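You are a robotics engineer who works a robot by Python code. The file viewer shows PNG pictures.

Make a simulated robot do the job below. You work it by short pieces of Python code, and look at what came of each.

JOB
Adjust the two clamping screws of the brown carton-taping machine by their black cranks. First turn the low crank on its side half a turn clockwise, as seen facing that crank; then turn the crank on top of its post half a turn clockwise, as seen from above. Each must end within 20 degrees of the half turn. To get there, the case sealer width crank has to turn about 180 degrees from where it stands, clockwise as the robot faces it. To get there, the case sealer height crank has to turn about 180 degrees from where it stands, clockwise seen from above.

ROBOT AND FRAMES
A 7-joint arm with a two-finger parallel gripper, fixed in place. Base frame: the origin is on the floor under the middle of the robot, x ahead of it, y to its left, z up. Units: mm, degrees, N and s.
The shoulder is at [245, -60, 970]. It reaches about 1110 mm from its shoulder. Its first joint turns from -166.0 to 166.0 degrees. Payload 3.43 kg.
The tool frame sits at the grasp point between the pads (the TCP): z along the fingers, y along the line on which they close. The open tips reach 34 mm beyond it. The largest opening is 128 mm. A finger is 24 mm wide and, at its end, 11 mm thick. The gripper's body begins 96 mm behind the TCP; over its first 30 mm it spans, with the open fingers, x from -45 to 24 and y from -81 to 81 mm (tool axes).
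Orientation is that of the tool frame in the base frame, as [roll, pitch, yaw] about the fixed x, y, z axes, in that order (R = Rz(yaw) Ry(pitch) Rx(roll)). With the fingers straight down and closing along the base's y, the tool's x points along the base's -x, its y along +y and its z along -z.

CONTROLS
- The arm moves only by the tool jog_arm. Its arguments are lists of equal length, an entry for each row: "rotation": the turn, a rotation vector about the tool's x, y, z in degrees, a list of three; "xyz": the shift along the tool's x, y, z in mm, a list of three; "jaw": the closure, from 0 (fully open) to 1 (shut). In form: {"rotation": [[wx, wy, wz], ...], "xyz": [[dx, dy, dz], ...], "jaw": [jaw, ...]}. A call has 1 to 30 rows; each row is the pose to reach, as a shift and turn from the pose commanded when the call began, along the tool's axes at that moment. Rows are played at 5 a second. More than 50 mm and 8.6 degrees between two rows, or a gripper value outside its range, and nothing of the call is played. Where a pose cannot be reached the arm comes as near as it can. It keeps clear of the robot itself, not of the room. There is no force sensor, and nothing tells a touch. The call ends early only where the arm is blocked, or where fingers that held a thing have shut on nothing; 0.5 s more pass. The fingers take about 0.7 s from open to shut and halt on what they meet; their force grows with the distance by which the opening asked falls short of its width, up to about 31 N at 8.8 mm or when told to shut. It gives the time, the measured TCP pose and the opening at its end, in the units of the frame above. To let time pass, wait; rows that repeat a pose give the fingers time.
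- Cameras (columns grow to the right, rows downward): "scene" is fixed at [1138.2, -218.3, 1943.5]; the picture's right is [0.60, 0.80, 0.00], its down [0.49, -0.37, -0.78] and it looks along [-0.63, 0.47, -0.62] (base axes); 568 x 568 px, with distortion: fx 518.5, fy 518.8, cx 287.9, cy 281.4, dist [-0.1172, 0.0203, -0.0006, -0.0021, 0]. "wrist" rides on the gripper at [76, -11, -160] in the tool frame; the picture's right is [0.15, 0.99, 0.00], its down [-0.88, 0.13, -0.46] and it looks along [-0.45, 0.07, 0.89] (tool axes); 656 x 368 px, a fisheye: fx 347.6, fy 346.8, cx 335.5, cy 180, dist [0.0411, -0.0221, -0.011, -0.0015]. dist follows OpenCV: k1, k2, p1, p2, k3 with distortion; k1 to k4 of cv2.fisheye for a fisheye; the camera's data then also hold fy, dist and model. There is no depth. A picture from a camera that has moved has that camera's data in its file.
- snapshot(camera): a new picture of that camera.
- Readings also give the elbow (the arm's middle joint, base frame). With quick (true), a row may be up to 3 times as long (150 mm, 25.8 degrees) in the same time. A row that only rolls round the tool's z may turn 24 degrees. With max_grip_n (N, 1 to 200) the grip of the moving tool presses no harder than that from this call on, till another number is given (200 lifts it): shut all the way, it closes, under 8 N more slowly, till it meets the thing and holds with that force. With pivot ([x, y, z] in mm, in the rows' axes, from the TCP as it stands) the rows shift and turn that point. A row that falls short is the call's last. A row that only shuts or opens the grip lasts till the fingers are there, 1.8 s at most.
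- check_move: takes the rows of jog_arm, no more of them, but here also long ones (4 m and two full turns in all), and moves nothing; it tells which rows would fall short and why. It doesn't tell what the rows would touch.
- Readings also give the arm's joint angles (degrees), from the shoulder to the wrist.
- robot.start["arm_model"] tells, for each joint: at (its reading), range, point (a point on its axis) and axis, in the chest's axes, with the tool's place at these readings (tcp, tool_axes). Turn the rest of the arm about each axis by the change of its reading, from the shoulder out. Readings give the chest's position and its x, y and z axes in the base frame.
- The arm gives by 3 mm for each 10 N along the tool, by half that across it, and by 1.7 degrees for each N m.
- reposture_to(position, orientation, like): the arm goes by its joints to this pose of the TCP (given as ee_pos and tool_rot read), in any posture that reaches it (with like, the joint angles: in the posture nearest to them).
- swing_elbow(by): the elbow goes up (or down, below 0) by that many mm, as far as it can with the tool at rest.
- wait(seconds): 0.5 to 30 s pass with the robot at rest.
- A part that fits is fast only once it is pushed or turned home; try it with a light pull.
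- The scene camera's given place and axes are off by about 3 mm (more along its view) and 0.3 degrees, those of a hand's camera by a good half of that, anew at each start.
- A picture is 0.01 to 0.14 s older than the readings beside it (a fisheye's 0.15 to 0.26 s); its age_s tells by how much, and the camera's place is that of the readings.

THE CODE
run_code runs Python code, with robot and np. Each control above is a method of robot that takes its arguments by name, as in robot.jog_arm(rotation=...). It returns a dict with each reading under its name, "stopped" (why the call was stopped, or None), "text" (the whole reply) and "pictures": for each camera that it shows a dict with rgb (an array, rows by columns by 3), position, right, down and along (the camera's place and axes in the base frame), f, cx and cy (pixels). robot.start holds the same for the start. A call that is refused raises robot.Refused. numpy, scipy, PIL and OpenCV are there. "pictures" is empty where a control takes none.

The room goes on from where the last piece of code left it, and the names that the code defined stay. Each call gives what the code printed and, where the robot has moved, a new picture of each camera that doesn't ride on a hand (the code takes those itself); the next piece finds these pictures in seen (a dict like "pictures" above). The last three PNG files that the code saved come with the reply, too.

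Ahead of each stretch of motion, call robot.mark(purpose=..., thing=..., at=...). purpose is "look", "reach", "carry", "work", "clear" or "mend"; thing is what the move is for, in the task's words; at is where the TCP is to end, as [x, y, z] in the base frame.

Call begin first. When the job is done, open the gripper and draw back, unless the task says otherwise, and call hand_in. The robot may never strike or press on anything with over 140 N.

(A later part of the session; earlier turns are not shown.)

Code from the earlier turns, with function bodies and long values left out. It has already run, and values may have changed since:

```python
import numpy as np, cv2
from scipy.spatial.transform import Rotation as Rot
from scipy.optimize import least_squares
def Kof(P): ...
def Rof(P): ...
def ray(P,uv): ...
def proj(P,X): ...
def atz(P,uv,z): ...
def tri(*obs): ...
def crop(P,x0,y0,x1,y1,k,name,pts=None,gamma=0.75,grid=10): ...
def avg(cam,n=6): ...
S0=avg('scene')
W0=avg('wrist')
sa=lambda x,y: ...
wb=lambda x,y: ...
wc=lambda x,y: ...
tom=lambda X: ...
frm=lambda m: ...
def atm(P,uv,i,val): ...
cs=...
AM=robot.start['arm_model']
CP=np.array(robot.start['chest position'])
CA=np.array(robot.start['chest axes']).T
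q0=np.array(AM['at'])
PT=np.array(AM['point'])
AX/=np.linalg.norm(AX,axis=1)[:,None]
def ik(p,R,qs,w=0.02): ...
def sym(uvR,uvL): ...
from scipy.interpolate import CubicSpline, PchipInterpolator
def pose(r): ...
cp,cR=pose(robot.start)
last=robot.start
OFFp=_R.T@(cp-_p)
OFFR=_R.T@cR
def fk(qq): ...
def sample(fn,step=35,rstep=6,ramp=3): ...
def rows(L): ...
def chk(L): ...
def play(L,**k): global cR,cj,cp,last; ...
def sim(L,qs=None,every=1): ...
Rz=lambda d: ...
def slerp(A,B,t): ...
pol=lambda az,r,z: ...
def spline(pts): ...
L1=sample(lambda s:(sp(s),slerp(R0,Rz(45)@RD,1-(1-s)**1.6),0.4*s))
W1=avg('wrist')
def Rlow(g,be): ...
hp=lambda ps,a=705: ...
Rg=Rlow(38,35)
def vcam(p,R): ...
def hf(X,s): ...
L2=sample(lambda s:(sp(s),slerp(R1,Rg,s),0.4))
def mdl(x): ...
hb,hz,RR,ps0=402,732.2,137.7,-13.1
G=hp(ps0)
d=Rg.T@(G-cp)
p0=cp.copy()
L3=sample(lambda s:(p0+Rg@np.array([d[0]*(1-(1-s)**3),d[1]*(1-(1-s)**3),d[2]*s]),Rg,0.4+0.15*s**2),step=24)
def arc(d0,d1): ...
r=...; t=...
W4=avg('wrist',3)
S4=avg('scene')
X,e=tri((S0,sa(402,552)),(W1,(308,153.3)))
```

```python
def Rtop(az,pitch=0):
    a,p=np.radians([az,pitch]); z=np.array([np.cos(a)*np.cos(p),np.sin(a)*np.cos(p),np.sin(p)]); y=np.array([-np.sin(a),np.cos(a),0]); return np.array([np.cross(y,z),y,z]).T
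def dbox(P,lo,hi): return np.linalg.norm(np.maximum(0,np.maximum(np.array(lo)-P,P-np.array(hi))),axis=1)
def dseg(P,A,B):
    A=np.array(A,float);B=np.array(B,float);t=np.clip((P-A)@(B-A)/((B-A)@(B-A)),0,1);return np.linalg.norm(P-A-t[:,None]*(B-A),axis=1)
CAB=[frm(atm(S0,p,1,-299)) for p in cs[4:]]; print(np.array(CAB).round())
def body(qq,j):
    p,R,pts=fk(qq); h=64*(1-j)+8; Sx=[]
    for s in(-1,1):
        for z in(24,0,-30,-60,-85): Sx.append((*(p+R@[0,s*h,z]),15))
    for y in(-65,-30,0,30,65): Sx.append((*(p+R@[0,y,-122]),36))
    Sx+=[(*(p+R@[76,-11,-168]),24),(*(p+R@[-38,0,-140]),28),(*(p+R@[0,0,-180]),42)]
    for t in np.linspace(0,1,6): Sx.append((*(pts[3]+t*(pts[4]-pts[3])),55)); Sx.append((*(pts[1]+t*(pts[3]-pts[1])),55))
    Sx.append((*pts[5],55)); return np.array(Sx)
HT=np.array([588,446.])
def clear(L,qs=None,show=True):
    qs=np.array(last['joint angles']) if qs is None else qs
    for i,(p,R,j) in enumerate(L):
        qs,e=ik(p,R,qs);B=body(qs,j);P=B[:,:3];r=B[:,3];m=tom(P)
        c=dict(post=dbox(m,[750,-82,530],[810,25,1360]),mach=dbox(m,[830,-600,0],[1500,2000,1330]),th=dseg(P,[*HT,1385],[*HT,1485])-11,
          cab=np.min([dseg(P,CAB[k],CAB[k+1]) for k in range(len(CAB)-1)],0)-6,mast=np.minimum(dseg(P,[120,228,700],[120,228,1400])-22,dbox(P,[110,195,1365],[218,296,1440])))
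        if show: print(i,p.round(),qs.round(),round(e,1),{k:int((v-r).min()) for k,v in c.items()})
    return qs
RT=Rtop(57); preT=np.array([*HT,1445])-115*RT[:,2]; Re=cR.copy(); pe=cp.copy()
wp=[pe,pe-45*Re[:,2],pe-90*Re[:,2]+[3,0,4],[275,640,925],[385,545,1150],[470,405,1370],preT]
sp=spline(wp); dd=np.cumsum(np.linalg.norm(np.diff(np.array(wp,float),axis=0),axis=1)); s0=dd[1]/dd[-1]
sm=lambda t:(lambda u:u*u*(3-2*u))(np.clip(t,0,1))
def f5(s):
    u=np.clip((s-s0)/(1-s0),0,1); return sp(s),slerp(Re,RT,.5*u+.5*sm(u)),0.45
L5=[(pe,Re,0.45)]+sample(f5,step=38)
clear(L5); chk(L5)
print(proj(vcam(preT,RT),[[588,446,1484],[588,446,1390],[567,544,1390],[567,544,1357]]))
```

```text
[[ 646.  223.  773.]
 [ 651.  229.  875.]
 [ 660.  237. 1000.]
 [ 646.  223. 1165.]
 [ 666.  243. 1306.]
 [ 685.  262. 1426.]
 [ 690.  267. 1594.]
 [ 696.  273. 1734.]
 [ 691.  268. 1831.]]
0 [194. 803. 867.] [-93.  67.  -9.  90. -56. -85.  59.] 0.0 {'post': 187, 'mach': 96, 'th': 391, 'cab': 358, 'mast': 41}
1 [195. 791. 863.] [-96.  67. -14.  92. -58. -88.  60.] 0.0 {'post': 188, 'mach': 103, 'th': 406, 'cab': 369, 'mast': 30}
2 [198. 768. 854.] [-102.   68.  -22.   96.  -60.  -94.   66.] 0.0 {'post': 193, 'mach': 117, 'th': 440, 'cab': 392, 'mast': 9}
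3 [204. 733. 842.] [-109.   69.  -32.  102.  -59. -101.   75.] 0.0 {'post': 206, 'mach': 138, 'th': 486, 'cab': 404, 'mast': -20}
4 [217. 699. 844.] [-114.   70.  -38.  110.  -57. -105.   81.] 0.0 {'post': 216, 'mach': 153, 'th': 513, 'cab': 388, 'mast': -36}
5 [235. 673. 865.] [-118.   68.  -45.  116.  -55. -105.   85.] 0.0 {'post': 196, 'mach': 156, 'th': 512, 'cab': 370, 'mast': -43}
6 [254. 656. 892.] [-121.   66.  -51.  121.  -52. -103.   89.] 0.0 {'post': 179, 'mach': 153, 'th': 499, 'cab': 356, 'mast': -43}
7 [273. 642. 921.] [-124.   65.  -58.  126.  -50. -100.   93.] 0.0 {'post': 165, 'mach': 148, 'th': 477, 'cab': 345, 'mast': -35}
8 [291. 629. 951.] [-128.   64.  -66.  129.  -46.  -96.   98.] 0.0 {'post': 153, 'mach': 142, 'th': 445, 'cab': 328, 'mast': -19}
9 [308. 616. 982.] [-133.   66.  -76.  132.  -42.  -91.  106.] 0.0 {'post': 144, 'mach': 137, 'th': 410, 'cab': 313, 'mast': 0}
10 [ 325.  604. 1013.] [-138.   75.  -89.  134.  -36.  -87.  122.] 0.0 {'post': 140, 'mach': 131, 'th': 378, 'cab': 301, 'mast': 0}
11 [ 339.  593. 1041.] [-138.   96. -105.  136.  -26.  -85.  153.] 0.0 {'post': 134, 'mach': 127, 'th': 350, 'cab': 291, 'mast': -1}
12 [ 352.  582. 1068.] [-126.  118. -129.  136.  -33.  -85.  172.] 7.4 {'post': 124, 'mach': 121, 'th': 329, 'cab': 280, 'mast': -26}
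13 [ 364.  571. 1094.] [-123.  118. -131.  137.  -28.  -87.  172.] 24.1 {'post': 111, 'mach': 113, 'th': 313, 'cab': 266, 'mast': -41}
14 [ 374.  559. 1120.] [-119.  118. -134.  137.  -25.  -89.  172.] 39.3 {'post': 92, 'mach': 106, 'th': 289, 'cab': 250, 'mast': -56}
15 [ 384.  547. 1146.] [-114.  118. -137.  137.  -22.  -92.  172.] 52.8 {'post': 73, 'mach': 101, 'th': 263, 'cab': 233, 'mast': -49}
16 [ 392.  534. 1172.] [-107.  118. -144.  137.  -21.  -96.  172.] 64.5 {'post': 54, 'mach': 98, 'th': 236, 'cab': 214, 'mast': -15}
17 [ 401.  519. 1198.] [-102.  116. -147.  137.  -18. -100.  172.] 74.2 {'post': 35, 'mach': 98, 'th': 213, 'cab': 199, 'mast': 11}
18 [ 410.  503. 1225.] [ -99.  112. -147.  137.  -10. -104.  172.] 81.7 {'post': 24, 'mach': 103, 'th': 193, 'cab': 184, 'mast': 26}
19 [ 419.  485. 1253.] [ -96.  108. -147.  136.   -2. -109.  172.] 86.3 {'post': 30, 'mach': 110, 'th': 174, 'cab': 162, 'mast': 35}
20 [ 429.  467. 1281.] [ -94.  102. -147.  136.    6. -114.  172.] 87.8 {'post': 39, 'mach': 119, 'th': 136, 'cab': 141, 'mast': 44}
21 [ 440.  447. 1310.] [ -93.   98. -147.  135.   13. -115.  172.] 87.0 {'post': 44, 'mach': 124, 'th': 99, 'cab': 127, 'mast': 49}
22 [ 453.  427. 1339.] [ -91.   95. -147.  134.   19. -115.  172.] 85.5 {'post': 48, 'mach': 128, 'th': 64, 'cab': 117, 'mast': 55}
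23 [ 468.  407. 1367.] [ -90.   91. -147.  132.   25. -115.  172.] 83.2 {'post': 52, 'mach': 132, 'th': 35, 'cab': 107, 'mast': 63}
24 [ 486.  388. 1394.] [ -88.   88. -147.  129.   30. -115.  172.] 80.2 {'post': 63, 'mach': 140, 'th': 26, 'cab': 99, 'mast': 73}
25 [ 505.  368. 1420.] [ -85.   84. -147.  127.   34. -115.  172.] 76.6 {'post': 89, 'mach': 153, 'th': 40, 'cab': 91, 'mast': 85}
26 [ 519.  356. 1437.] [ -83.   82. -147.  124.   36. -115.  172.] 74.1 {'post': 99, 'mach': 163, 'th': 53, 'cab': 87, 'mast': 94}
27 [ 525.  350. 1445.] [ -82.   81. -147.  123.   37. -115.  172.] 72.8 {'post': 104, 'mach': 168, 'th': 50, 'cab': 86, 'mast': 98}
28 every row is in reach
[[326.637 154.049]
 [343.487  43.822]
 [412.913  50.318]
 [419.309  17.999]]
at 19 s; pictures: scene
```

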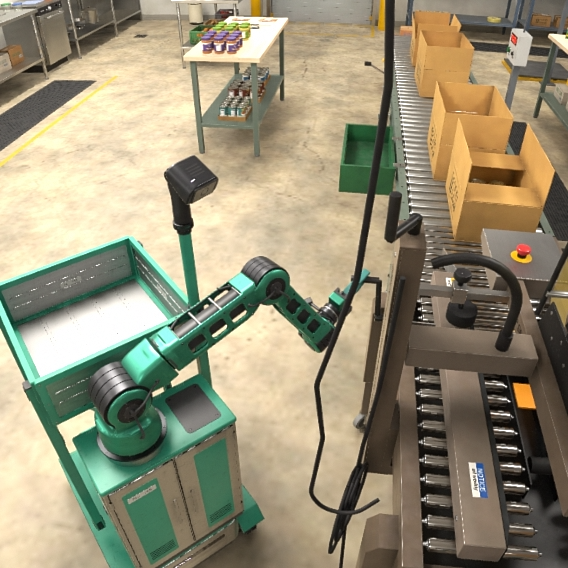

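```python
qa,_=ik(pe,Re,np.array(last['joint angles']))
pb=pe+frm([-78,-50,0]); Rb=Rlow(92,35)
qb,e=ik(pb,Rb,np.array([-88,56,5,110,-25,-70,65.]),0.05); print(qb,e)
qm,e=ik((pe+pb)/2,Rlow(104,35),(qa+qb)/2,0.05); print(qm,e)
qd,e=ik(preT,RT,np.array([-52,-25,0,108,0,0,0.]),0.05); print(qd,e)
qc=np.array([-66,8,6,126,-6,-25,25.]); print(fk(qc)[0],fk(qc)[1][:,2])
Q=np.array([qa,qm,qb,qc,qd]); dq=np.r_[0,np.cumsum(np.linalg.norm(np.diff(Q,axis=0)*[1,1,.5,1,.4,.4,.2],axis=1))]
spq=PchipInterpolator(dq/dq[-1],Q)
def f5(s):
    p,R,_=fk(spq(s)); return p,R,0.42
L5=[(pe,Re,0.42)]+sample(f5,step=42,rstep=7)
clear(L5); chk(L5)
hA,hB=hp(ps0+180,668),hp(ps0+180,780)
for p,R,j in L5[:9]:
    F=np.array([p+R@[x,s*37,z] for s in(-1,1) for x in(-12,12) for z in range(-96,35,10)]); print(round(dseg(F,hA,hB).min()-11),end=' ')
```

```text
[-94.528  50.54   -6.131 115.395 -35.239 -75.378  61.816] 0.08138233071510823
[-96.998  59.303 -12.769 103.938 -48.986 -82.631  61.896] 0.023454188351678267
[-53.82  -26.947  -0.546 118.758  -3.54   -2.622  -0.362] 0.008533533898022775
[ 430.908  589.276 1096.559] [ 0.188  0.925 -0.331]
0 [194. 803. 867.] [-93.  67.  -9.  90. -56. -85.  59.] 0.0 {'post': 187, 'mach': 96, 'th': 391, 'cab': 358, 'mast': 41}
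1 [189. 793. 866.] [-94.  66. -11.  93. -57. -85.  58.] 0.0 {'post': 190, 'mach': 106, 'th': 392, 'cab': 362, 'mast': 37}
2 [182. 773. 865.] [-96.  63. -12.  99. -56. -84.  57.] 0.0 {'post': 196, 'mach': 126, 'th': 387, 'cab': 366, 'mast': 33}
3 [185. 745. 865.] [-95.  58. -10. 107. -53. -81.  54.] 0.0 {'post': 203, 'mach': 142, 'th': 368, 'cab': 361, 'mast': 33}
4 [176. 718. 860.] [-91.  53.  -4. 113. -45. -76.  52.] 0.0 {'post': 222, 'mach': 168, 'th': 342, 'cab': 346, 'mast': 45}
5 [183. 707. 889.] [-88.  46.   1. 118. -32. -70.  56.] 0.0 {'post': 230, 'mach': 170, 'th': 321, 'cab': 333, 'mast': 56}
6 [203. 701. 910.] [-88.  41.   0. 120. -26. -65.  57.] 0.0 {'post': 222, 'mach': 157, 'th': 320, 'cab': 334, 'mast': 34}
7 [228. 694. 929.] [-88.  37.  -2. 121. -22. -60.  55.] 0.0 {'post': 201, 'mach': 141, 'th': 323, 'cab': 330, 'mast': 14}
8 [256. 686. 946.] [-87.  33.  -4. 122. -20. -55.  52.] 0.0 {'post': 178, 'mach': 125, 'th': 322, 'cab': 320, 'mast': 1}
9 [285. 676. 964.] [-87.  29.  -6. 123. -18. -50.  48.] 0.0 {'post': 151, 'mach': 109, 'th': 316, 'cab': 307, 'mast': -5}
10 [316. 664. 984.] [-86.  26.  -8. 124. -17. -44.  44.] 0.0 {'post': 121, 'mach': 94, 'th': 307, 'cab': 292, 'mast': -1}
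11 [ 347.  649. 1006.] [-85.  22.  -9. 125. -15. -39.  40.] 0.0 {'post': 94, 'mach': 80, 'th': 296, 'cab': 277, 'mast': 16}
12 [ 377.  632. 1029.] [-85.  18. -11. 125. -13. -35.  35.] 0.0 {'post': 74, 'mach': 70, 'th': 283, 'cab': 259, 'mast': 23}
13 [ 403.  614. 1056.] [-84.  14. -12. 126. -11. -30.  31.] 0.0 {'post': 66, 'mach': 63, 'th': 268, 'cab': 246, 'mast': 39}
14 [ 424.  596. 1085.] [-84.  10. -13. 126. -10. -26.  27.] 0.0 {'post': 42, 'mach': 59, 'th': 240, 'cab': 237, 'mast': 47}
15 [ 442.  577. 1118.] [-83.   6. -14. 126.  -8. -23.  24.] 0.0 {'post': 20, 'mach': 59, 'th': 207, 'cab': 231, 'mast': 60}
16 [ 458.  559. 1151.] [-83.   2. -15. 126.  -6. -20.  20.] 0.0 {'post': 2, 'mach': 60, 'th': 177, 'cab': 216, 'mast': 67}
17 [ 472.  540. 1185.] [-83.  -2. -15. 125.  -4. -17.  17.] 0.0 {'post': -15, 'mach': 63, 'th': 152, 'cab': 194, 'mast': 75}
18 [ 485.  520. 1218.] [-82.  -6. -15. 125.  -2. -15.  14.] 0.0 {'post': -12, 'mach': 67, 'th': 133, 'cab': 173, 'mast': 81}
19 [ 496.  499. 1252.] [-82.  -9. -15. 124.   0. -13.  11.] 0.0 {'post': -5, 'mach': 74, 'th': 119, 'cab': 153, 'mast': 85}
20 [ 506.  477. 1285.] [-81. -12. -14. 123.   2. -11.   8.] 0.0 {'post': 3, 'mach': 83, 'th': 90, 'cab': 137, 'mast': 93}
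21 [ 513.  454. 1319.] [-80. -16. -14. 122.   4.  -9.   6.] 0.0 {'post': 15, 'mach': 95, 'th': 54, 'cab': 124, 'mast': 94}
22 [ 519.  430. 1351.] [-79. -19. -13. 122.   6.  -7.   3.] 0.0 {'post': 32, 'mach': 109, 'th': 22, 'cab': 117, 'mast': 99}
23 [ 523.  404. 1383.] [-79. -22. -12. 121.   8.  -6.   0.] 0.0 {'post': 58, 'mach': 132, 'th': 20, 'cab': 116, 'mast': 105}
24 [ 525.  377. 1415.] [-77. -25. -11. 120.   9.  -4.  -2.] 0.0 {'post': 96, 'mach': 163, 'th': 46, 'cab': 123, 'mast': 114}
25 [ 525.  359. 1435.] [-77. -27. -11. 119.  10.  -3.  -4.] 0.0 {'post': 118, 'mach': 185, 'th': 65, 'cab': 120, 'mast': 121}
26 [ 525.  350. 1445.] [-76. -28. -10. 119.  10.  -3.  -5.] 0.0 {'post': 129, 'mach': 197, 'th': 75, 'cab': 115, 'mast': 122}
27 every row is in reach
25 24 22 20 34 32 43 71 104
at 19 s; pictures: scene
```

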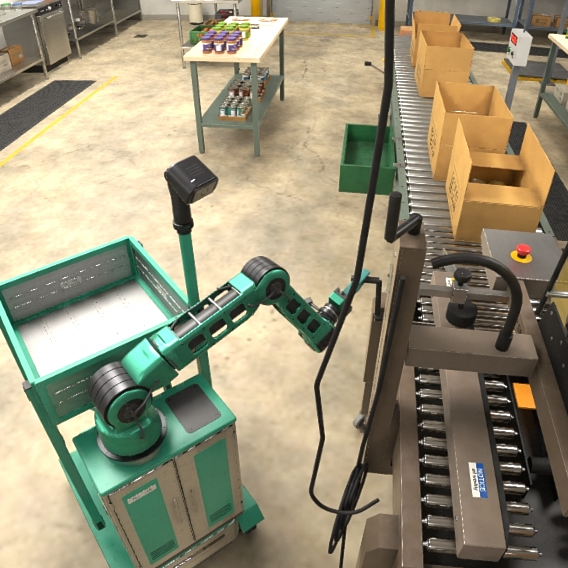

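```python
from scipy.interpolate import BSpline
def cl(qq,j):
    B=body(qq,j);P=B[:,:3];r=B[:,3];m=tom(P)
    return np.array([(v-r).min() for v in [dbox(m,[750,-82,530],[810,25,1360]),dbox(m,[830,-600,0],[1500,2000,1330]),dseg(P,[*HT,1385],[*HT,1485])-11,
          np.min([dseg(P,CAB[k],CAB[k+1]) for k in range(2,7)],0)-6,np.minimum(dseg(P,[120,228,700],[120,228,1400])-22,dbox(P,[110,195,1365],[218,296,1440]))]])
pb=pe+frm([-62,-70,0]); Rb=Rlow(90,35)
qb,e=ik(pb,Rb,np.array([-80,52,14,110,-20,-70,50.]),0.05); print(qb,e)
qm,e=ik((pe+pb)/2,Rlow(103,35),(qa+qb)/2,0.05)
ts=np.array([0,.1,.2,.4,.6,.8,1.])
def mk(x): return CubicSpline(ts,np.vstack([qa,qm,qb,x.reshape(3,7),qd]),bc_type='natural')
tt=np.linspace(.1,1,19)
def cost(x):
    Qs=mk(x)(tt); C=np.array([cl(k,.42) for k in Qs]); P=np.array([fk(k)[0] for k in Qs])
    return np.r_[np.maximum(0,np.array([65,70,55,80,45])-C).ravel(),np.diff(Qs,axis=0).ravel()*.7,np.diff(Qs,2,axis=0).ravel()*2,np.diff(P,axis=0).ravel()*.15,np.diff(P,2,axis=0).ravel()*.5]
x0=np.array([[-70,28,12,122,-15,-35,40],[-62,5,8,125,-8,0,25],[-56,-15,3,124,-5,10,10.]]).ravel()
r=least_squares(cost,x0,max_nfev=12); print(r.x.reshape(3,7).round())
spq=mk(r.x)
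L5=[(pe,Re,0.42)]+sample(f5,step=42,rstep=7)
print(np.array([cl(k,.42) for k in spq(tt)]).min(0))
clear(L5); chk(L5)
for p,R,j in L5[:9]:
    F=np.array([p+R@[x,s*37,z] for s in(-1,1) for x in(-12,12) for z in range(-96,35,10)]); print(round(dseg(F,hA,hB).min()-11),end=' ')
```

```text
[-82.698  51.688   3.044 115.745 -48.288 -70.322  40.921] 0.13761357999022475
[[-68.  30.  13. 131. -33. -51.  28.]
 [-61.   2.  11. 136. -22. -33.  18.]
 [-57. -20.   6. 132. -12. -16.   9.]]
[ 78.068 127.219  53.275 115.822  38.612]
0 [194. 803. 867.] [-93.  67.  -9.  90. -56. -85.  59.] 0.0 {'post': 187, 'mach': 96, 'th': 391, 'cab': 358, 'mast': 41}
1 [192. 794. 867.] [-94.  66. -11.  93. -57. -85.  58.] 0.0 {'post': 187, 'mach': 103, 'th': 391, 'cab': 362, 'mast': 37}
2 [192. 776. 868.] [-96.  63. -14.  99. -58. -84.  57.] 0.0 {'post': 186, 'mach': 117, 'th': 389, 'cab': 367, 'mast': 32}
3 [199. 749. 865.] [-95.  58. -14. 106. -55. -80.  55.] 0.0 {'post': 190, 'mach': 130, 'th': 372, 'cab': 363, 'mast': 32}
4 [201. 725. 862.] [-93.  54. -10. 112. -48. -76.  54.] 0.0 {'post': 200, 'mach': 145, 'th': 348, 'cab': 351, 'mast': 39}
5 [200. 702. 872.] [-93.  49. -10. 118. -44. -71.  53.] 0.0 {'post': 211, 'mach': 163, 'th': 343, 'cab': 352, 'mast': 36}
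6 [205. 679. 893.] [-94.  44. -13. 122. -46. -66.  47.] 0.0 {'post': 212, 'mach': 173, 'th': 342, 'cab': 342, 'mast': 37}
7 [219. 658. 917.] [-94.  39. -16. 126. -48. -61.  40.] 0.0 {'post': 200, 'mach': 176, 'th': 336, 'cab': 318, 'mast': 11}
8 [237. 639. 944.] [-93.  34. -18. 129. -48. -56.  35.] 0.0 {'post': 186, 'mach': 173, 'th': 329, 'cab': 294, 'mast': -11}
9 [256. 621. 974.] [-93.  28. -21. 131. -46. -51.  30.] 0.0 {'post': 172, 'mach': 169, 'th': 324, 'cab': 274, 'mast': -24}
10 [ 274.  603. 1005.] [-94.  22. -23. 133. -42. -46.  27.] 0.0 {'post': 157, 'mach': 165, 'th': 319, 'cab': 259, 'mast': 1}
11 [ 291.  586. 1037.] [-94.  16. -24. 135. -37. -42.  24.] 0.0 {'post': 147, 'mach': 162, 'th': 314, 'cab': 249, 'mast': 22}
12 [ 308.  568. 1070.] [-95.  10. -25. 135. -32. -38.  21.] 0.0 {'post': 143, 'mach': 159, 'th': 307, 'cab': 244, 'mast': 47}
13 [ 325.  550. 1102.] [-96.   4. -25. 136. -26. -34.  19.] 0.0 {'post': 136, 'mach': 158, 'th': 284, 'cab': 247, 'mast': 67}
14 [ 342.  532. 1134.] [-96.  -1. -25. 136. -20. -30.  17.] 0.0 {'post': 116, 'mach': 156, 'th': 259, 'cab': 253, 'mast': 77}
15 [ 359.  514. 1165.] [-96.  -6. -23. 136. -14. -27.  15.] 0.0 {'post': 98, 'mach': 156, 'th': 238, 'cab': 244, 'mast': 86}
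16 [ 377.  495. 1197.] [-95. -11. -22. 136.  -8. -24.  13.] 0.0 {'post': 84, 'mach': 156, 'th': 217, 'cab': 224, 'mast': 89}
17 [ 394.  476. 1228.] [-95. -15. -20. 135.  -3. -21.  11.] 0.0 {'post': 78, 'mach': 157, 'th': 195, 'cab': 206, 'mast': 85}
18 [ 412.  457. 1259.] [-93. -19. -18. 133.   1. -18.   9.] 0.0 {'post': 78, 'mach': 158, 'th': 165, 'cab': 189, 'mast': 83}
19 [ 430.  439. 1291.] [-92. -22. -17. 132.   4. -15.   6.] 0.0 {'post': 79, 'mach': 159, 'th': 125, 'cab': 174, 'mast': 85}
20 [ 449.  422. 1322.] [-91. -24. -16. 130.   7. -12.   4.] 0.0 {'post': 78, 'mach': 158, 'th': 89, 'cab': 161, 'mast': 89}
21 [ 469.  405. 1353.] [-89. -26. -15. 127.  10. -10.   1.] 0.0 {'post': 78, 'mach': 159, 'th': 60, 'cab': 150, 'mast': 93}
22 [ 488.  388. 1384.] [-88. -27. -14. 124.  12.  -7.  -1.] 0.0 {'post': 83, 'mach': 165, 'th': 49, 'cab': 142, 'mast': 102}
23 [ 507.  370. 1415.] [-86. -28. -14. 122.  14.  -5.  -4.] 0.0 {'post': 105, 'mach': 178, 'th': 57, 'cab': 137, 'mast': 112}
24 [ 520.  356. 1435.] [-85. -28. -14. 120.  15.  -4.  -5.] 0.0 {'post': 124, 'mach': 190, 'th': 68, 'cab': 124, 'mast': 119}
25 [ 525.  350. 1445.] [-85. -29. -14. 119.  16.  -3.  -6.] 0.0 {'post': 129, 'mach': 197, 'th': 75, 'cab': 115, 'mast': 122}
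26 every row is in reach
25 22 18 20 35 48 66 92 124
at 19 s; pictures: scene
```

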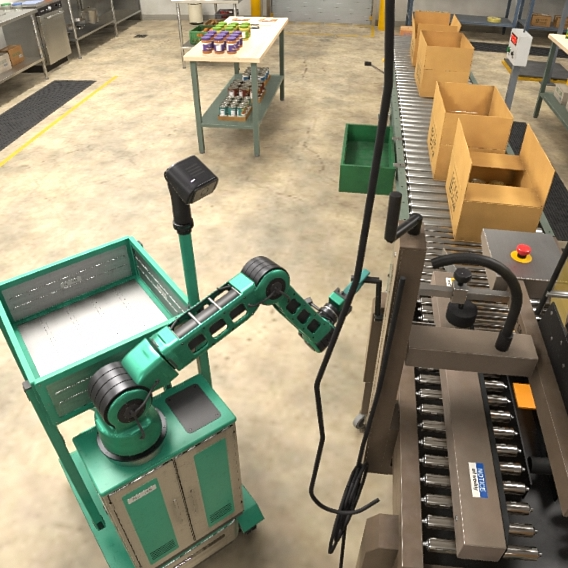

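```python
pb=pe+frm([-55,-78,3]); Rb=Rlow(92,35)
L5a=[(pe,Re,0.42)]+sample(lambda s:(pe+(pb-pe)*s,slerp(Re,Rb,s),0.42),step=32,ramp=2)
for p,R,j in L5a:
    F=np.array([p+R@[x,s*37,z] for s in(-1,1) for x in(-12,12) for z in range(-96,35,10)]); print(round(dseg(F,hA,hB).min()-11),end=' ')
t=robot.check_move(**rows(L5a))['text'];print(t)
if t.startswith('every row'):
    robot.mark(purpose='clear',thing='low crank (case sealer width crank)',at=pb.tolist())
    play(L5a)
    robot.snapshot(camera='wrist'); W5=avg('wrist',3); S5=avg('scene')
    crop(W5,0,0,656,368,2,'w.png',grid=40,pts=proj(W5,[hp(ps0+180,668),hp(ps0+180,762),frm([768,hb,hz])]))
    crop(S5,280,240,420,380,7,'a.png',pts=proj(S5,[hp(ps0+180,668),hp(ps0+180,762),frm([768,hb,hz])]))
```

```text
25 21 16 19 34 44 every row is in reach
t: 21.6
ee_pos: [210.4, 708.2, 867.8]
tool_rot: [88.3, -1.2, -169.6]
width: 74.3
joint angles: [-99.2, 53.3, -21.9, 113.4, -55.9, -73.5, 54.1]
elbow: [199.6, 326.3, 1212.4]
joints allow a turn about the tool's z of: [210.0, -30.0]
chest position: [258.5, -0.7, 967.1]
chest axes: [[0.9999, 0.0, -0.0136], [0.0, 1.0, -0.0001], [0.0136, 0.0001, 0.9999]]
stopped None err [ 0.293 -0.932 -2.041] [-0.054  0.382  0.064]
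at 22 s; pictures: scene, w.png, a.png
```

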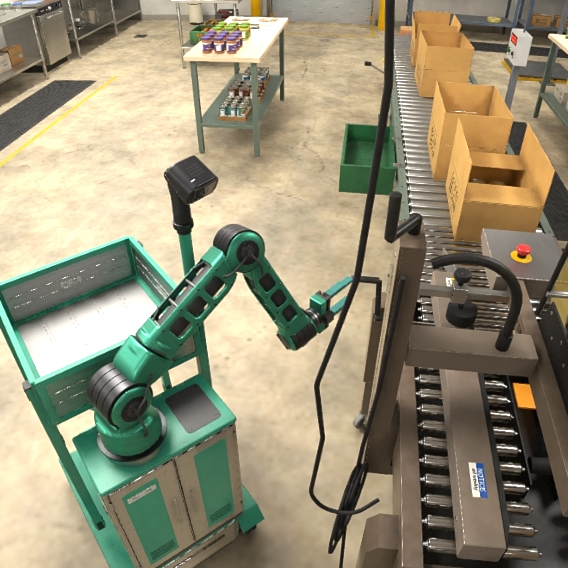

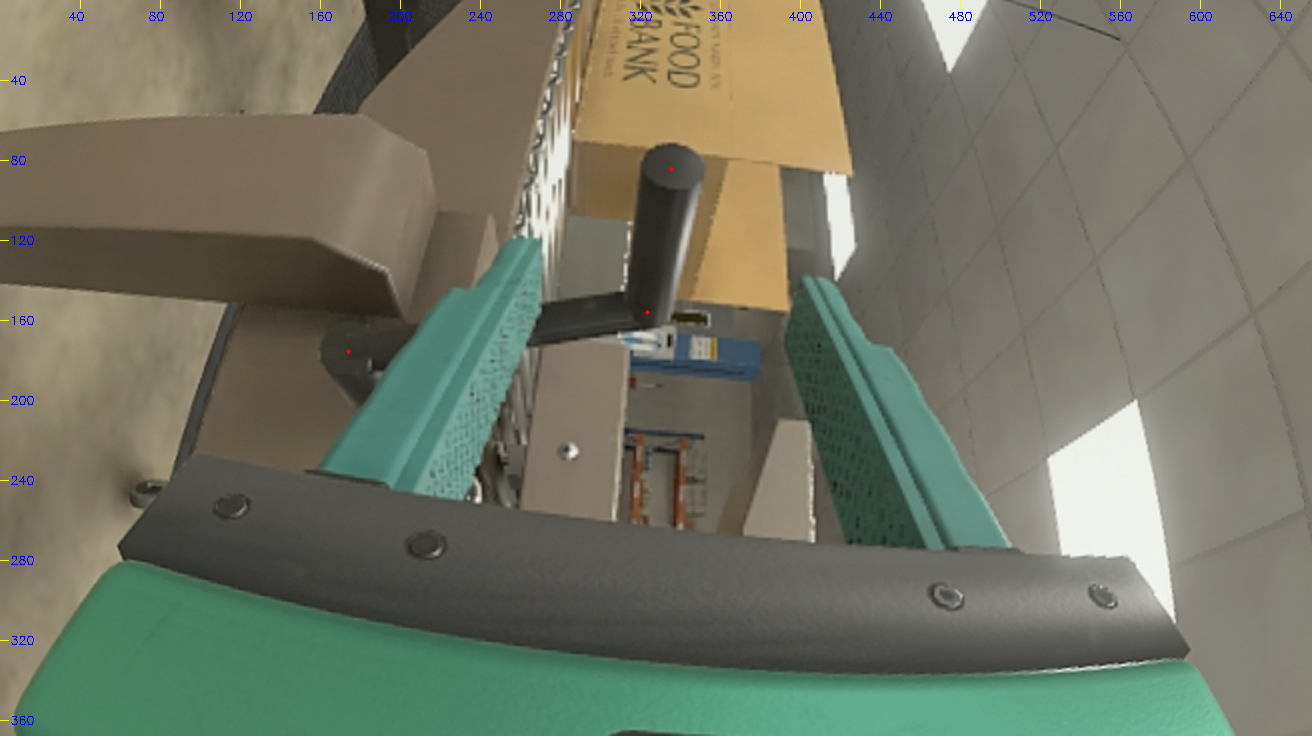

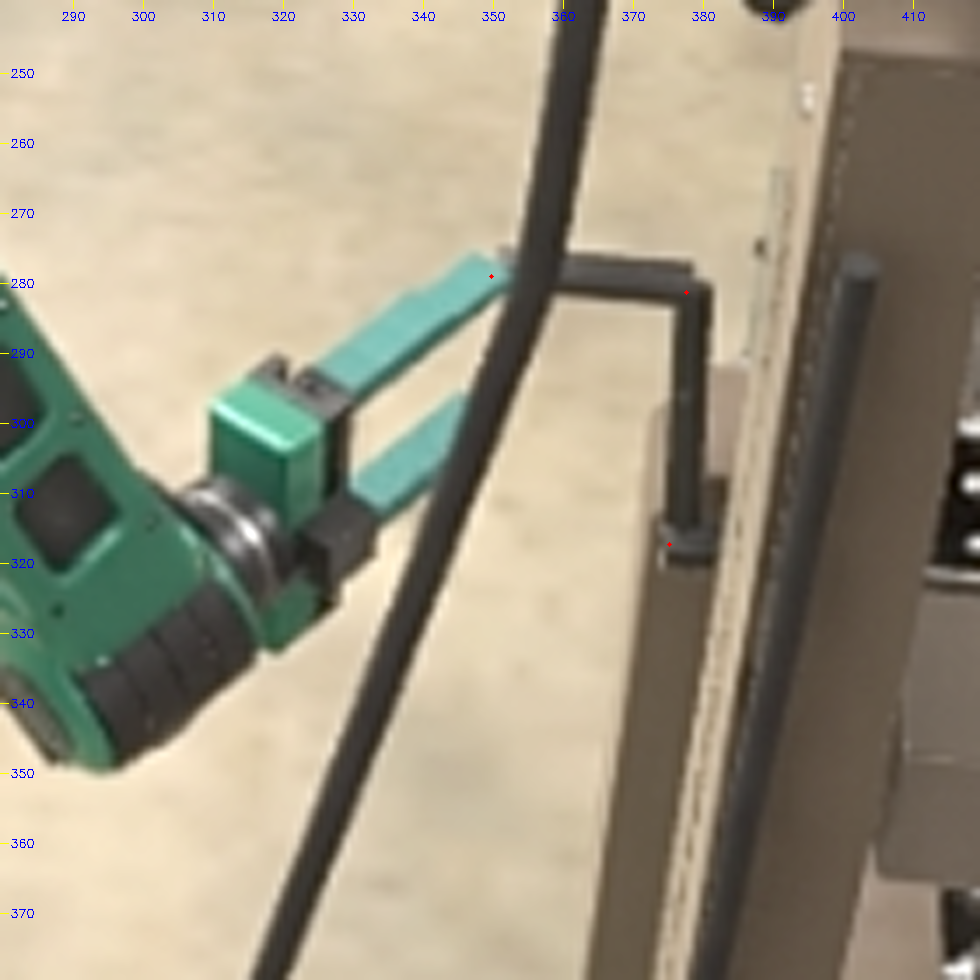

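```python
import time
def rodr(a,t):
    K=np.array([[0,-a[2],a[1]],[a[2],0,-a[0]],[-a[1],a[0],0]]);return np.eye(3)+np.sin(t)*K+(1-np.cos(t))*K@K
TAX=np.array(AM['tool_axes']).T; TCP0=np.array(AM['tcp'])
def fkj(qq):
    R=CA.copy();t=CP.copy();pts=np.zeros((7,3));ax=np.zeros((7,3));th=np.radians(qq-q0)
    for i in range(7):
        pts[i]=R@PT[i]+t;ax[i]=R@AX[i];Ri=rodr(AX[i],th[i]);t=t+R@(PT[i]-Ri@PT[i]);R=R@Ri
    Q=R@TAX;p=R@TCP0+t+Q@OFFp
    return p,Q@OFFR,pts,np.vstack([np.cross(ax,p-pts).T,ax.T])
fk=lambda qq:fkj(np.array(qq,float))[:3]
def track(L,qs,w,it=2):
    out=[];qs=np.array(qs,float);Wi=np.diag(1/w)
    for p,R,j in L:
        for _ in range(it):
            P,Q,_,J=fkj(qs);E=R@Q.T;e=np.r_[p-P,(E[2,1]-E[1,2])/2,(E[0,2]-E[2,0])/2,(E[1,0]-E[0,1])/2]
            qs=qs+np.degrees(Wi@J.T@np.linalg.solve(J@Wi@J.T,e))
        out.append(qs)
    return np.array(out)
JQ=np.array([q0,[-62.5,-3.7,7.7,108.3,1.0,75.2,24.2],[-87.8,51.4,14.2,109.8,17.9,-29.9,60.5],[-86.6,66.5,11.4,90.9,12.2,-27.4,54.0],[-86.4,71.4,13.9,84.6,7.8,-33.0,55.1],[-92.2,67.6,-8.8,87.7,-55.8,-83.2,59.2],last['joint angles']])
LL=[L1,L2,L3,arc(0,25),arc(25,181),L5a]
def ce(x): return np.r_[np.concatenate([(track(L,JQ[i],np.exp(x))[-1]-JQ[i+1])[[0,2,4,6]] for i,L in enumerate(LL)]),x*1.5]
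print(ce(np.zeros(7))[:24].reshape(6,4).round(1))
r=least_squares(ce,np.zeros(7),max_nfev=15); wf=np.exp(r.x); print(wf,r.fun[:24].reshape(6,4).round(1))
ps_,Rs_=cp.copy(),cR.copy(); rvT=Rot.from_matrix(Rs_.T@RT).as_rotvec(); ts=np.linspace(0,1,5)
def mkp(x):
    c=CubicSpline(ts,np.vstack([np.r_[ps_,0,0,0],x.reshape(3,6),np.r_[preT,rvT*300]]),bc_type='natural')
    return lambda s:(c(s)[:3],Rs_@Rot.from_rotvec(c(s)[3:]/300).as_matrix(),0.42)
tt=np.linspace(0,1,17)
def cost(x):
    f=mkp(x);L=[f(s) for s in tt];o=[]
    for w in(wf,np.ones(7)):
        Qs=track(L,JQ[-1],w,2); C=np.array([cl(k,.42) for k in Qs])
        o+=[np.maximum(0,np.array([65,70,55,80,45])-C).ravel(),np.diff(Qs,axis=0).ravel()*.5,np.diff(Qs,2,axis=0).ravel()*1.5,np.maximum(0,Qs[:,3]-138)*3,Qs[-1,[2,4]]*.5]
    P=np.array([l[0] for l in L])
    return np.concatenate(o+[np.diff(P,axis=0).ravel()*.15,np.diff(P,2,axis=0).ravel()*.6])
x0=np.array([np.r_[320,640,930,rvT*60],np.r_[370,540,1080,rvT*150],np.r_[430,440,1270,rvT*230]]).ravel()
t0=time.time(); r=least_squares(cost,x0,max_nfev=12,x_scale=30); print(time.time()-t0,r.x.reshape(3,6).round())
L6=sample(mkp(r.x),step=38,rstep=6.5)
for w in(wf,np.ones(7)):
    for l,k in list(zip(L6,track(L6,JQ[-1],w)))[::2]: print(l[0].round(),l[1][:,2].round(2),k.round(),cl(k,.42).round())
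chk(L6)
```

```text
[[-7.9 -8.4  1.1 -1.6]
 [-0.5  0.5  1.9  2.3]
 [-0.6  0.1  1.2  1.7]
 [-0.9 -0.1  1.6  2.3]
 [-2.  -0.9  6.5  7. ]
 [ 1.2  2.9  1.2 -1.1]]
[1.223 1.029 0.84  0.465 0.984 4.11  0.503] [[-0.3 -1.9 -1.3 -0.3]
 [-0.1  1.1  2.2  2.1]
 [-0.2  0.7  1.5  1.3]
 [-1.9 -1.7  1.1  3.5]
 [-1.  -0.5 -0.2  0.2]
 [ 0.8  2.4  1.5 -0.3]]
4.136680841445923 [[ 325.  686.  993.  -39.  -74.  -50.]
 [ 366.  573. 1136.   12.  -85. -195.]
 [ 428.  454. 1290.   75. -124. -347.]]
[219. 709. 878.] [-0.15  0.99  0.04] [-98.  52. -19. 116. -52. -76.  55.] [196. 144. 367. 361.  19.]
[265. 708. 919.] [-0.05  0.99  0.11] [-90.  47. -10. 117. -42. -78.  56.] [176. 108. 325. 335.  53.]
[313. 695. 974.] [0.05 0.99 0.17] [-79.  42.   2. 120. -32. -79.  53.] [141.  77. 283. 287.  64.]
[ 342.  661. 1032.] [0.08 0.98 0.16] [-72.  33.   8. 125. -25. -75.  49.] [121.  76. 283. 264.  58.]
[ 355.  615. 1088.] [0.09 0.99 0.11] [-70.  21.   8. 131. -19. -67.  46.] [112.  95. 303. 259.  52.]
[ 368.  567. 1143.] [0.11 0.99 0.07] [-69.   9.   6. 135. -15. -58.  40.] [104. 116. 269. 254.  60.]
[ 386.  522. 1199.] [0.16 0.99 0.05] [-68.  -2.   4. 137. -12. -48.  33.] [ 75. 133. 228. 247.  75.]
[ 410.  480. 1255.] [0.23 0.97 0.04] [-67. -11.   2. 137. -10. -38.  26.] [ 65. 144. 184. 205.  84.]
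[ 439.  440. 1310.] [0.31 0.95 0.03] [-65. -19.   0. 134.  -7. -27.  18.] [ 72. 152. 111. 172.  86.]
[ 472.  403. 1364.] [0.4  0.92 0.02] [-63. -24.  -1. 129.  -4. -17.  11.] [ 78. 160.  56. 148.  95.]
[ 507.  367. 1418.] [0.5  0.87 0.  ] [-61. -26.  -2. 122.  -2.  -7.   3.] [109. 181.  60. 138. 112.]
[ 525.  350. 1445.] [ 0.54  0.84 -0.  ] [-60. -27.  -3. 119.  -0.  -3.  -1.] [130. 197.  76. 116. 123.]
[219. 709. 878.] [-0.15  0.99  0.04] [-98.  52. -19. 116. -52. -76.  55.] [196. 144. 369. 362.  18.]
[265. 708. 919.] [-0.05  0.99  0.11] [-91.  47. -11. 117. -42. -78.  57.] [176. 108. 326. 336.  52.]
[313. 695. 974.] [0.05 0.99 0.17] [-80.  41.   1. 120. -31. -79.  54.] [141.  77. 284. 289.  62.]
[ 342.  661. 1032.] [0.08 0.98 0.16] [-73.  33.   7. 125. -24. -75.  51.] [121.  76. 285. 267.  53.]
[ 355.  615. 1088.] [0.09 0.99 0.11] [-71.  21.   6. 131. -19. -68.  46.] [112.  95. 305. 260.  48.]
[ 368.  567. 1143.] [0.11 0.99 0.07] [-71.   9.   4. 135. -15. -58.  40.] [104. 116. 269. 254.  59.]
[ 386.  522. 1199.] [0.16 0.99 0.05] [-70.  -2.   3. 137. -12. -48.  33.] [ 75. 133. 228. 247.  76.]
[ 410.  480. 1255.] [0.23 0.97 0.04] [-68. -11.   1. 137.  -9. -38.  26.] [ 65. 144. 184. 205.  85.]
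[ 439.  440. 1310.] [0.31 0.95 0.03] [-66. -19.  -0. 134.  -7. -27.  18.] [ 72. 152. 111. 172.  86.]
[ 472.  403. 1364.] [0.4  0.92 0.02] [-63. -24.  -2. 129.  -4. -17.  11.] [ 78. 160.  56. 148.  95.]
[ 507.  367. 1418.] [0.5  0.87 0.  ] [-61. -26.  -2. 122.  -2.  -7.   3.] [109. 181.  60. 138. 112.]
[ 525.  350. 1445.] [ 0.54  0.84 -0.  ] [-59. -27.  -3. 119.  -0.  -3.  -1.] [130. 197.  76. 116. 123.]
23 every row is in reach
at 22 s; pictures: scene
```

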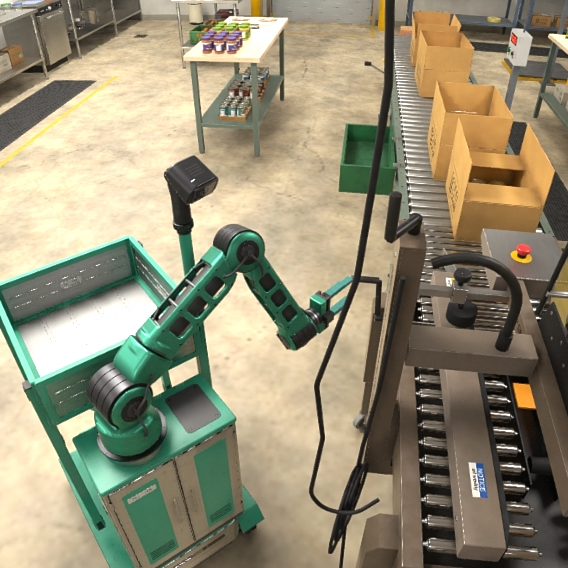

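```python
print([round(dseg(np.array([p+R@[x,s*45,z] for s in(-1,1) for x in(-12,12) for z in range(-96,35,10)]),hA,hB).min()-11) for p,R,j in L6[:6]])
robot.mark(purpose='reach',thing='top crank (case sealer height crank)',at=preT.tolist())
play(L6)
robot.snapshot(camera='wrist'); W6=avg('wrist'); S6=avg('scene')
crop(W6,0,0,656,368,2,'w.png',grid=40); crop(W6,280,0,480,190,6,'a.png')
```

```text
[49, 54, 74, 102, 135, 171]
t: 26.6
ee_pos: [524.0, 350.9, 1443.5]
tool_rot: [145.4, 89.8, -157.5]
width: 74.3
joint angles: [-76.2, -27.3, -7.1, 114.8, 12.8, 1.3, -4.2]
elbow: [208.8, -230.9, 1393.5]
joints allow a turn about the tool's z of: [180.0, -170.0]
chest position: [258.5, -0.8, 967.1]
chest axes: [[0.9999, 0.0, -0.0137], [0.0, 1.0, 0.0], [0.0137, 0.0, 0.9999]]
stopped None err [-1.367  1.347 -1.5  ] [-0.1    0.165  0.113]
at 27 s; pictures: scene, w.png, a.png
```

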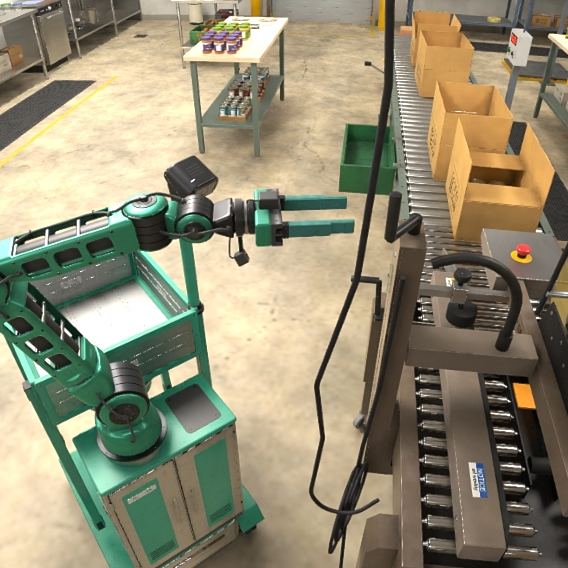

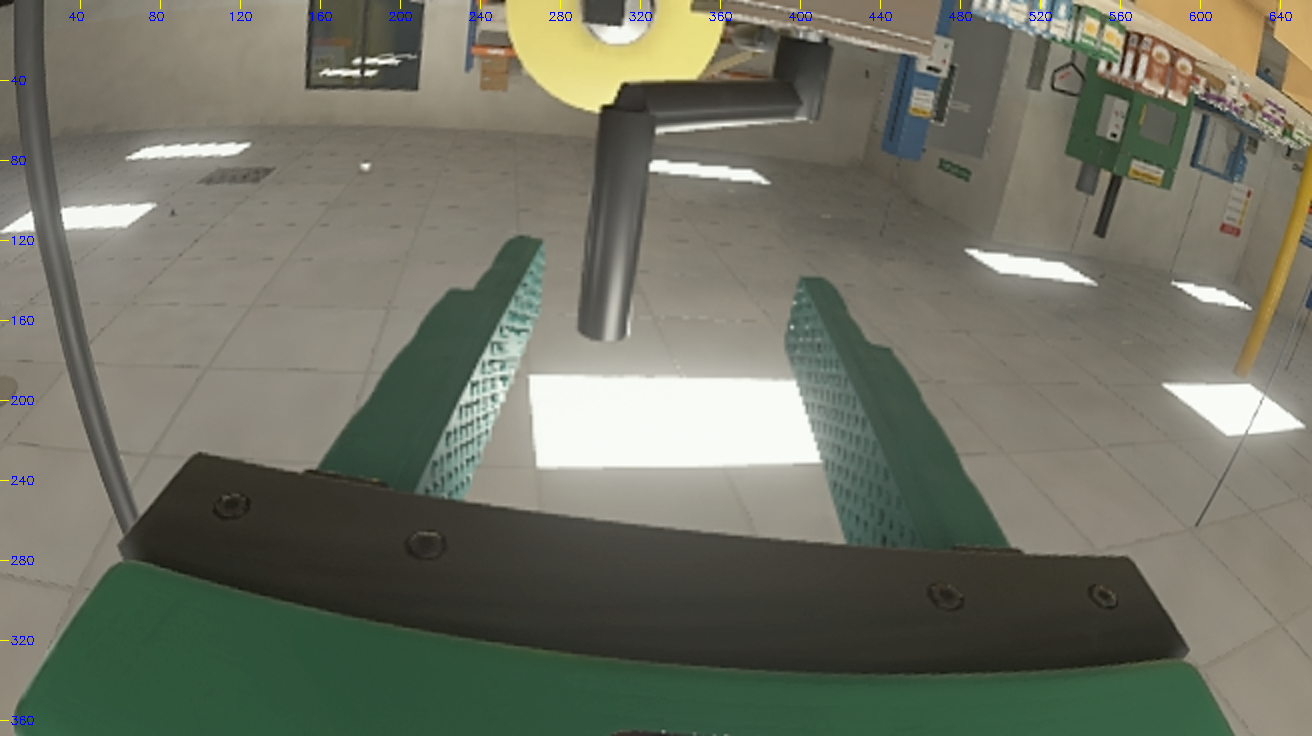

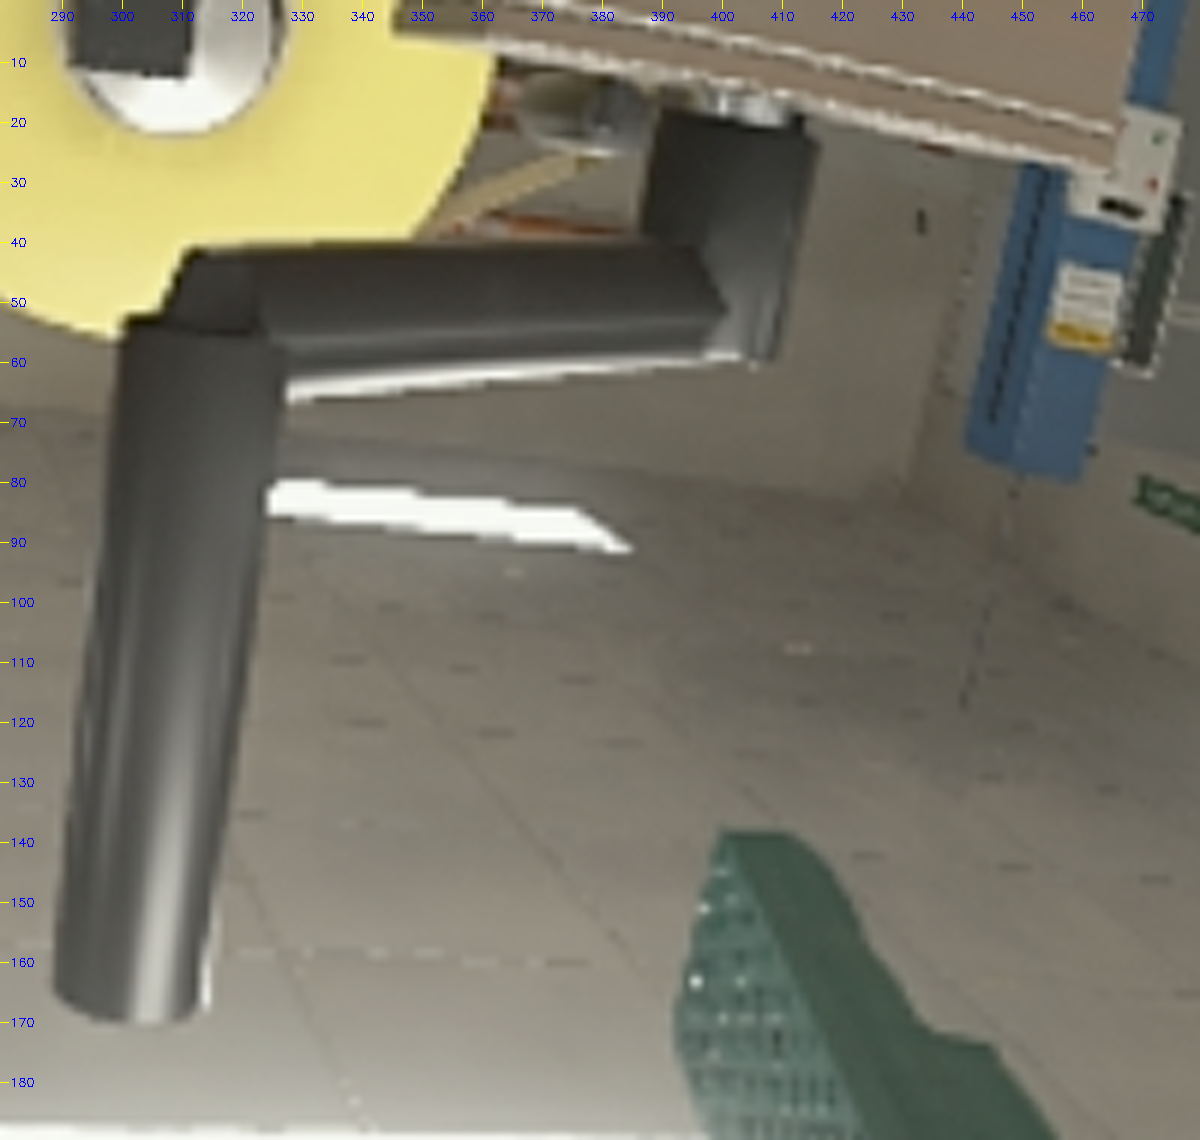

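```python
obs={'tip':[(S0,(395.3,194)),(W6,(301.4,165.3))],'root':[(S0,(390,237.5)),(W6,(313.8,54))],'hubtop':[(S0,(416.2,216.3)),(W6,(396.5,57.5))],'hubbot':[(S0,(413.3,231)),(W6,(402.5,20.5))],
'postc':[(S0,(399.5,246.5)),(W6,(345,5))],'postf':[(S0,(398.5,220)),(W6,(465,28.5))]}
T={}
for n,o in obs.items():
    X,e=tri(*o);T[n]=X;print(n,X,tom(X),e)
C=(T['hubtop']+T['hubbot'])[:2]/2; HT=(T['tip']+T['root'])[:2]/2; Rt=np.linalg.norm(HT-C); th0=np.degrees(np.arctan2(*(HT-C)[::-1])); print(C,HT,Rt,th0)
a=ray(W6,(295.5,100))[1];b=ray(W6,(322.2,103))[1];print('dia',np.arccos(a@b)*np.linalg.norm(np.r_[HT,1440]-W6['position']))
for c in[(14,20),(19,100),(38,190),(62,255)]:
    cd=np.array(cs[7:]);cd=np.concatenate([np.linspace(cd[i],cd[i+1],60) for i in range(len(cd)-1)]);rr=[tri((S0,p),(W6,c)) for p in cd];k=np.argmin([x[1][0] for x in rr]);print('cable',rr[k])
```

```text
tip [ 601.169  429.127 1495.591] [ 728.529 -121.651 1495.591] [0.4, 0.4]
root [ 602.382  429.861 1401.839] [ 729.906 -121.99  1401.839] [1.1, 1.1]
hubtop [ 577.612  532.458 1400.597] [ 784.938  -31.928 1400.597] [0.4, 0.4]
hubbot [ 577.616  531.556 1364.347] [ 784.303  -32.569 1364.347] [1.4, 1.4]
postc [ 601.056  464.932 1362.598] [ 753.767  -96.255 1362.598] [3.9, 3.9]
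postf [ 520.889  548.284 1358.027] [ 756.02    19.371 1358.027] [0.3, 0.3]
[577.614 532.007] [601.775 429.494] 105.32174811397049 -76.73801675535972
dia 21.36987858600397
cable (array([ 687.445,  235.384, 1370.075]), [0.3, 0.3])
cable (array([ 699.571,  238.326, 1423.416]), [0.1, 0.1])
cable (array([ 707.088,  241.14 , 1494.261]), [0.3, 0.3])
cable (array([ 707.739,  244.541, 1557.036]), [0.4, 0.4])
at 27 s; pictures: none, as the robot has not moved
```

```python
ZG=1456
tp=lambda d,z=ZG:np.r_[C+Rt*np.array([np.cos(np.radians(th0-d)),np.sin(np.radians(th0-d))]),z]
azf=lambda d:57-12*sm((d-80)/100)
def arcT(d0,d1): return sample(lambda s:(tp(d0+(d1-d0)*s),Rtop(azf(d0+(d1-d0)*s)),1.),step=12.5,ramp=2)
G=tp(0); d=RT.T@(G-cp); p0=cp.copy()
L7=sample(lambda s:(p0+RT@np.array([d[0]*(1-(1-s)**2),d[1]*(1-(1-s)**3),d[2]*s]),RT,0.42+0.13*s**2),step=24)+[(G,RT,1.)]
LA=L7+arcT(0,181)[1::2]
Qs=track(LA,last['joint angles'],wf); Cs=np.array([cl(k,l[2] if l[2]<.8 else .83) for l,k in zip(LA,Qs)])
for l,k,c in list(zip(LA,Qs,Cs))[::2]: print(l[0].round(),k.round(),c.round())
t=robot.check_move(**rows(LA))['text'];print(t,d)
if t.startswith('every row') and Cs[:,[0,1,3,4]].min()>25:
    robot.mark(purpose='reach',thing='top crank (case sealer height crank)',at=G.tolist())
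    play(L7)
    robot.snapshot(camera='wrist'); W7=avg('wrist',3)
    crop(W7,0,0,656,368,2,'w.png',grid=40,pts=proj(W7,[tp(0,1495.6),tp(0,1402),T['hubtop']]))
```

```text
[ 532.  353. 1446.] [-76. -27. -11. 118.   9.  -3.  -5.] [125. 192.  57. 112. 127.]
[ 561.  376. 1452.] [-77. -23. -15. 114.   6.  -4.  -6.] [102. 167.  32.  96. 135.]
[ 589.  411. 1456.] [-77. -17. -19. 109.   3.  -5.  -5.] [ 84. 140.  14.  67. 143.]
[ 602.  429. 1456.] [-78. -14. -20. 107.   1.  -5.  -5.] [ 81. 129.  11.  58. 141.]
[ 584.  427. 1456.] [-78. -15. -17. 108.   4.  -5.  -4.] [ 82. 139. -13.  75. 131.]
[ 535.  436. 1456.] [-79. -17. -10. 110.  13.  -5.  -2.] [ 88. 156.  15. 124.  83.]
[ 496.  465. 1456.] [-80. -15.  -3. 109.  20.  -5.   1.] [ 90. 161.  63. 169.  37.]
[ 475.  509. 1456.] [-81. -10.   1. 105.  25.  -5.   2.] [ 85. 150. 104. 206.  11.]
[ 475.  558. 1456.] [-81.  -3.   5.  98.  33.  -5.   3.] [ 83. 131. 101. 238. -10.]
[ 498.  601. 1456.] [-82.   5.   6.  89.  39.  -4.   2.] [ 85. 114.  94. 258. -11.]
[ 538.  629. 1456.] [-81.  11.   4.  82.  40.  -3.   1.] [ 71. 111.  77. 258.   2.]
every row is in reach [-11.    -20.542 108.66 ]
at 27 s; pictures: scene
```

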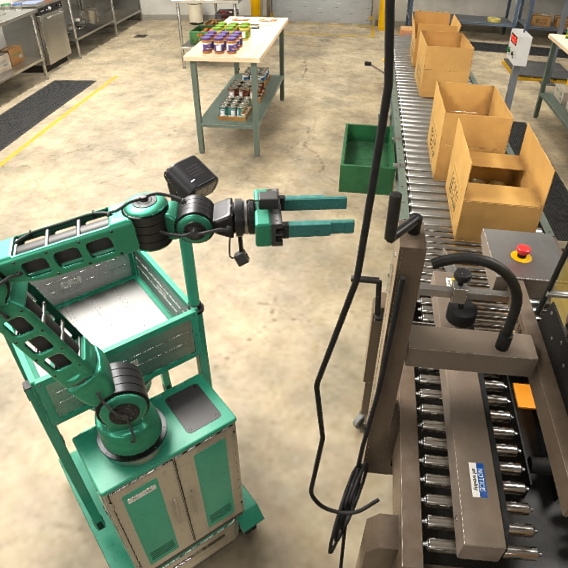

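```python
CAB[4]=np.array([678,230,1320.]);CAB[5]=np.array([700,238,1423.]);CAB[6]=np.array([708,245,1560.])
AZ=69; azf=lambda d:AZ; RGt=Rtop(AZ); d=RGt.T@(G-cp)
L7=sample(lambda s:(p0+RGt@np.array([d[0]*(1-(1-s)**2),d[1]*(1-(1-s)**2.5),d[2]*s]),Rtop(57+(AZ-57)*(1-(1-s)**1.5)),0.42+0.13*s**2),step=24)+[(G,RGt,1.)]
LA=L7+arcT(0,181)[1::2]
Qs=track(LA,last['joint angles'],wf); Cs=np.array([cl(k,l[2] if l[2]<.8 else .83) for l,k in zip(LA,Qs)])
for l,k,c in list(zip(LA,Qs,Cs))[::2]: print(l[0].round(),k.round(),c.round())
t=robot.check_move(**rows(LA))['text'];print(t,d,Cs.min(0))
if t.startswith('every row') and Cs[:,[0,1,3,4]].min()>25:
    robot.mark(purpose='reach',thing='top crank (case sealer height crank)',at=G.tolist())
    play(L7)
    robot.snapshot(camera='wrist'); W7=avg('wrist',3)
    crop(W7,0,0,656,368,2,'w.png',grid=40,pts=proj(W7,[tp(0,1495.6),tp(0,1402),T['hubtop']]))
```

```text
[ 532.  353. 1446.] [-77. -27. -12. 118.   8.  -3.  -5.] [125. 192.  57. 137. 132.]
[ 564.  373. 1451.] [-80. -23. -23. 114.  -4.  -2.  -9.] [105. 164.  31.  93. 174.]
[ 593.  408. 1455.] [-83. -16. -33. 108. -17.  -2. -10.] [ 87. 136.  14.  58. 201.]
[ 602.  429. 1456.] [-83. -13. -36. 105. -21.  -2.  -9.] [ 82. 126.  11.  56. 198.]
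[ 584.  427. 1456.] [-84. -15. -33. 107. -17.  -2.  -9.] [ 83. 138. -17.  71. 192.]
[ 535.  436. 1456.] [-84. -18. -24. 110.  -8.  -3.  -8.] [ 87. 155.  20. 119. 156.]
[ 496.  465. 1456.] [-85. -17. -18. 109.  -1.  -4.  -5.] [ 89. 159.  66. 166. 109.]
[ 475.  509. 1456.] [-85. -12. -14. 106.   3.  -5.  -3.] [ 84. 149.  77. 206.  78.]
[ 475.  558. 1456.] [-86.  -6. -13. 101.   4.  -6.  -1.] [ 83. 129.  63. 235.  61.]
[ 498.  601. 1456.] [-85.  -0. -16.  95.   0.  -5.   0.] [ 76. 113.  46. 250.  62.]
[ 538.  629. 1456.] [-82.   5. -19.  89.  -6.  -5.   1.] [ 52. 111.  32. 232.  70.]
every row is in reach [-11.    -42.685 102.014] [ 36.818 109.845 -16.568  55.736  61.05 ]
t: 29.3
ee_pos: [598.1, 430.4, 1455.8]
tool_rot: [-120.9, 89.9, -51.8]
width: 22.5
joint angles: [-82.6, -13.2, -31.5, 101.7, -17.2, 1.4, -7.5]
elbow: [259.5, -134.8, 1424.0]
joints allow a turn about the tool's z of: [210.0, -170.0]
chest position: [258.4, -0.7, 967.1]
chest axes: [[0.9999, 0.0, -0.0135], [0.0, 1.0, -0.0001], [0.0135, 0.0001, 0.9999]]
stopped None err [-3.675  0.906 -0.2  ] [-0.1    0.051 -0.086]
at 29 s; pictures: scene, w.png
```

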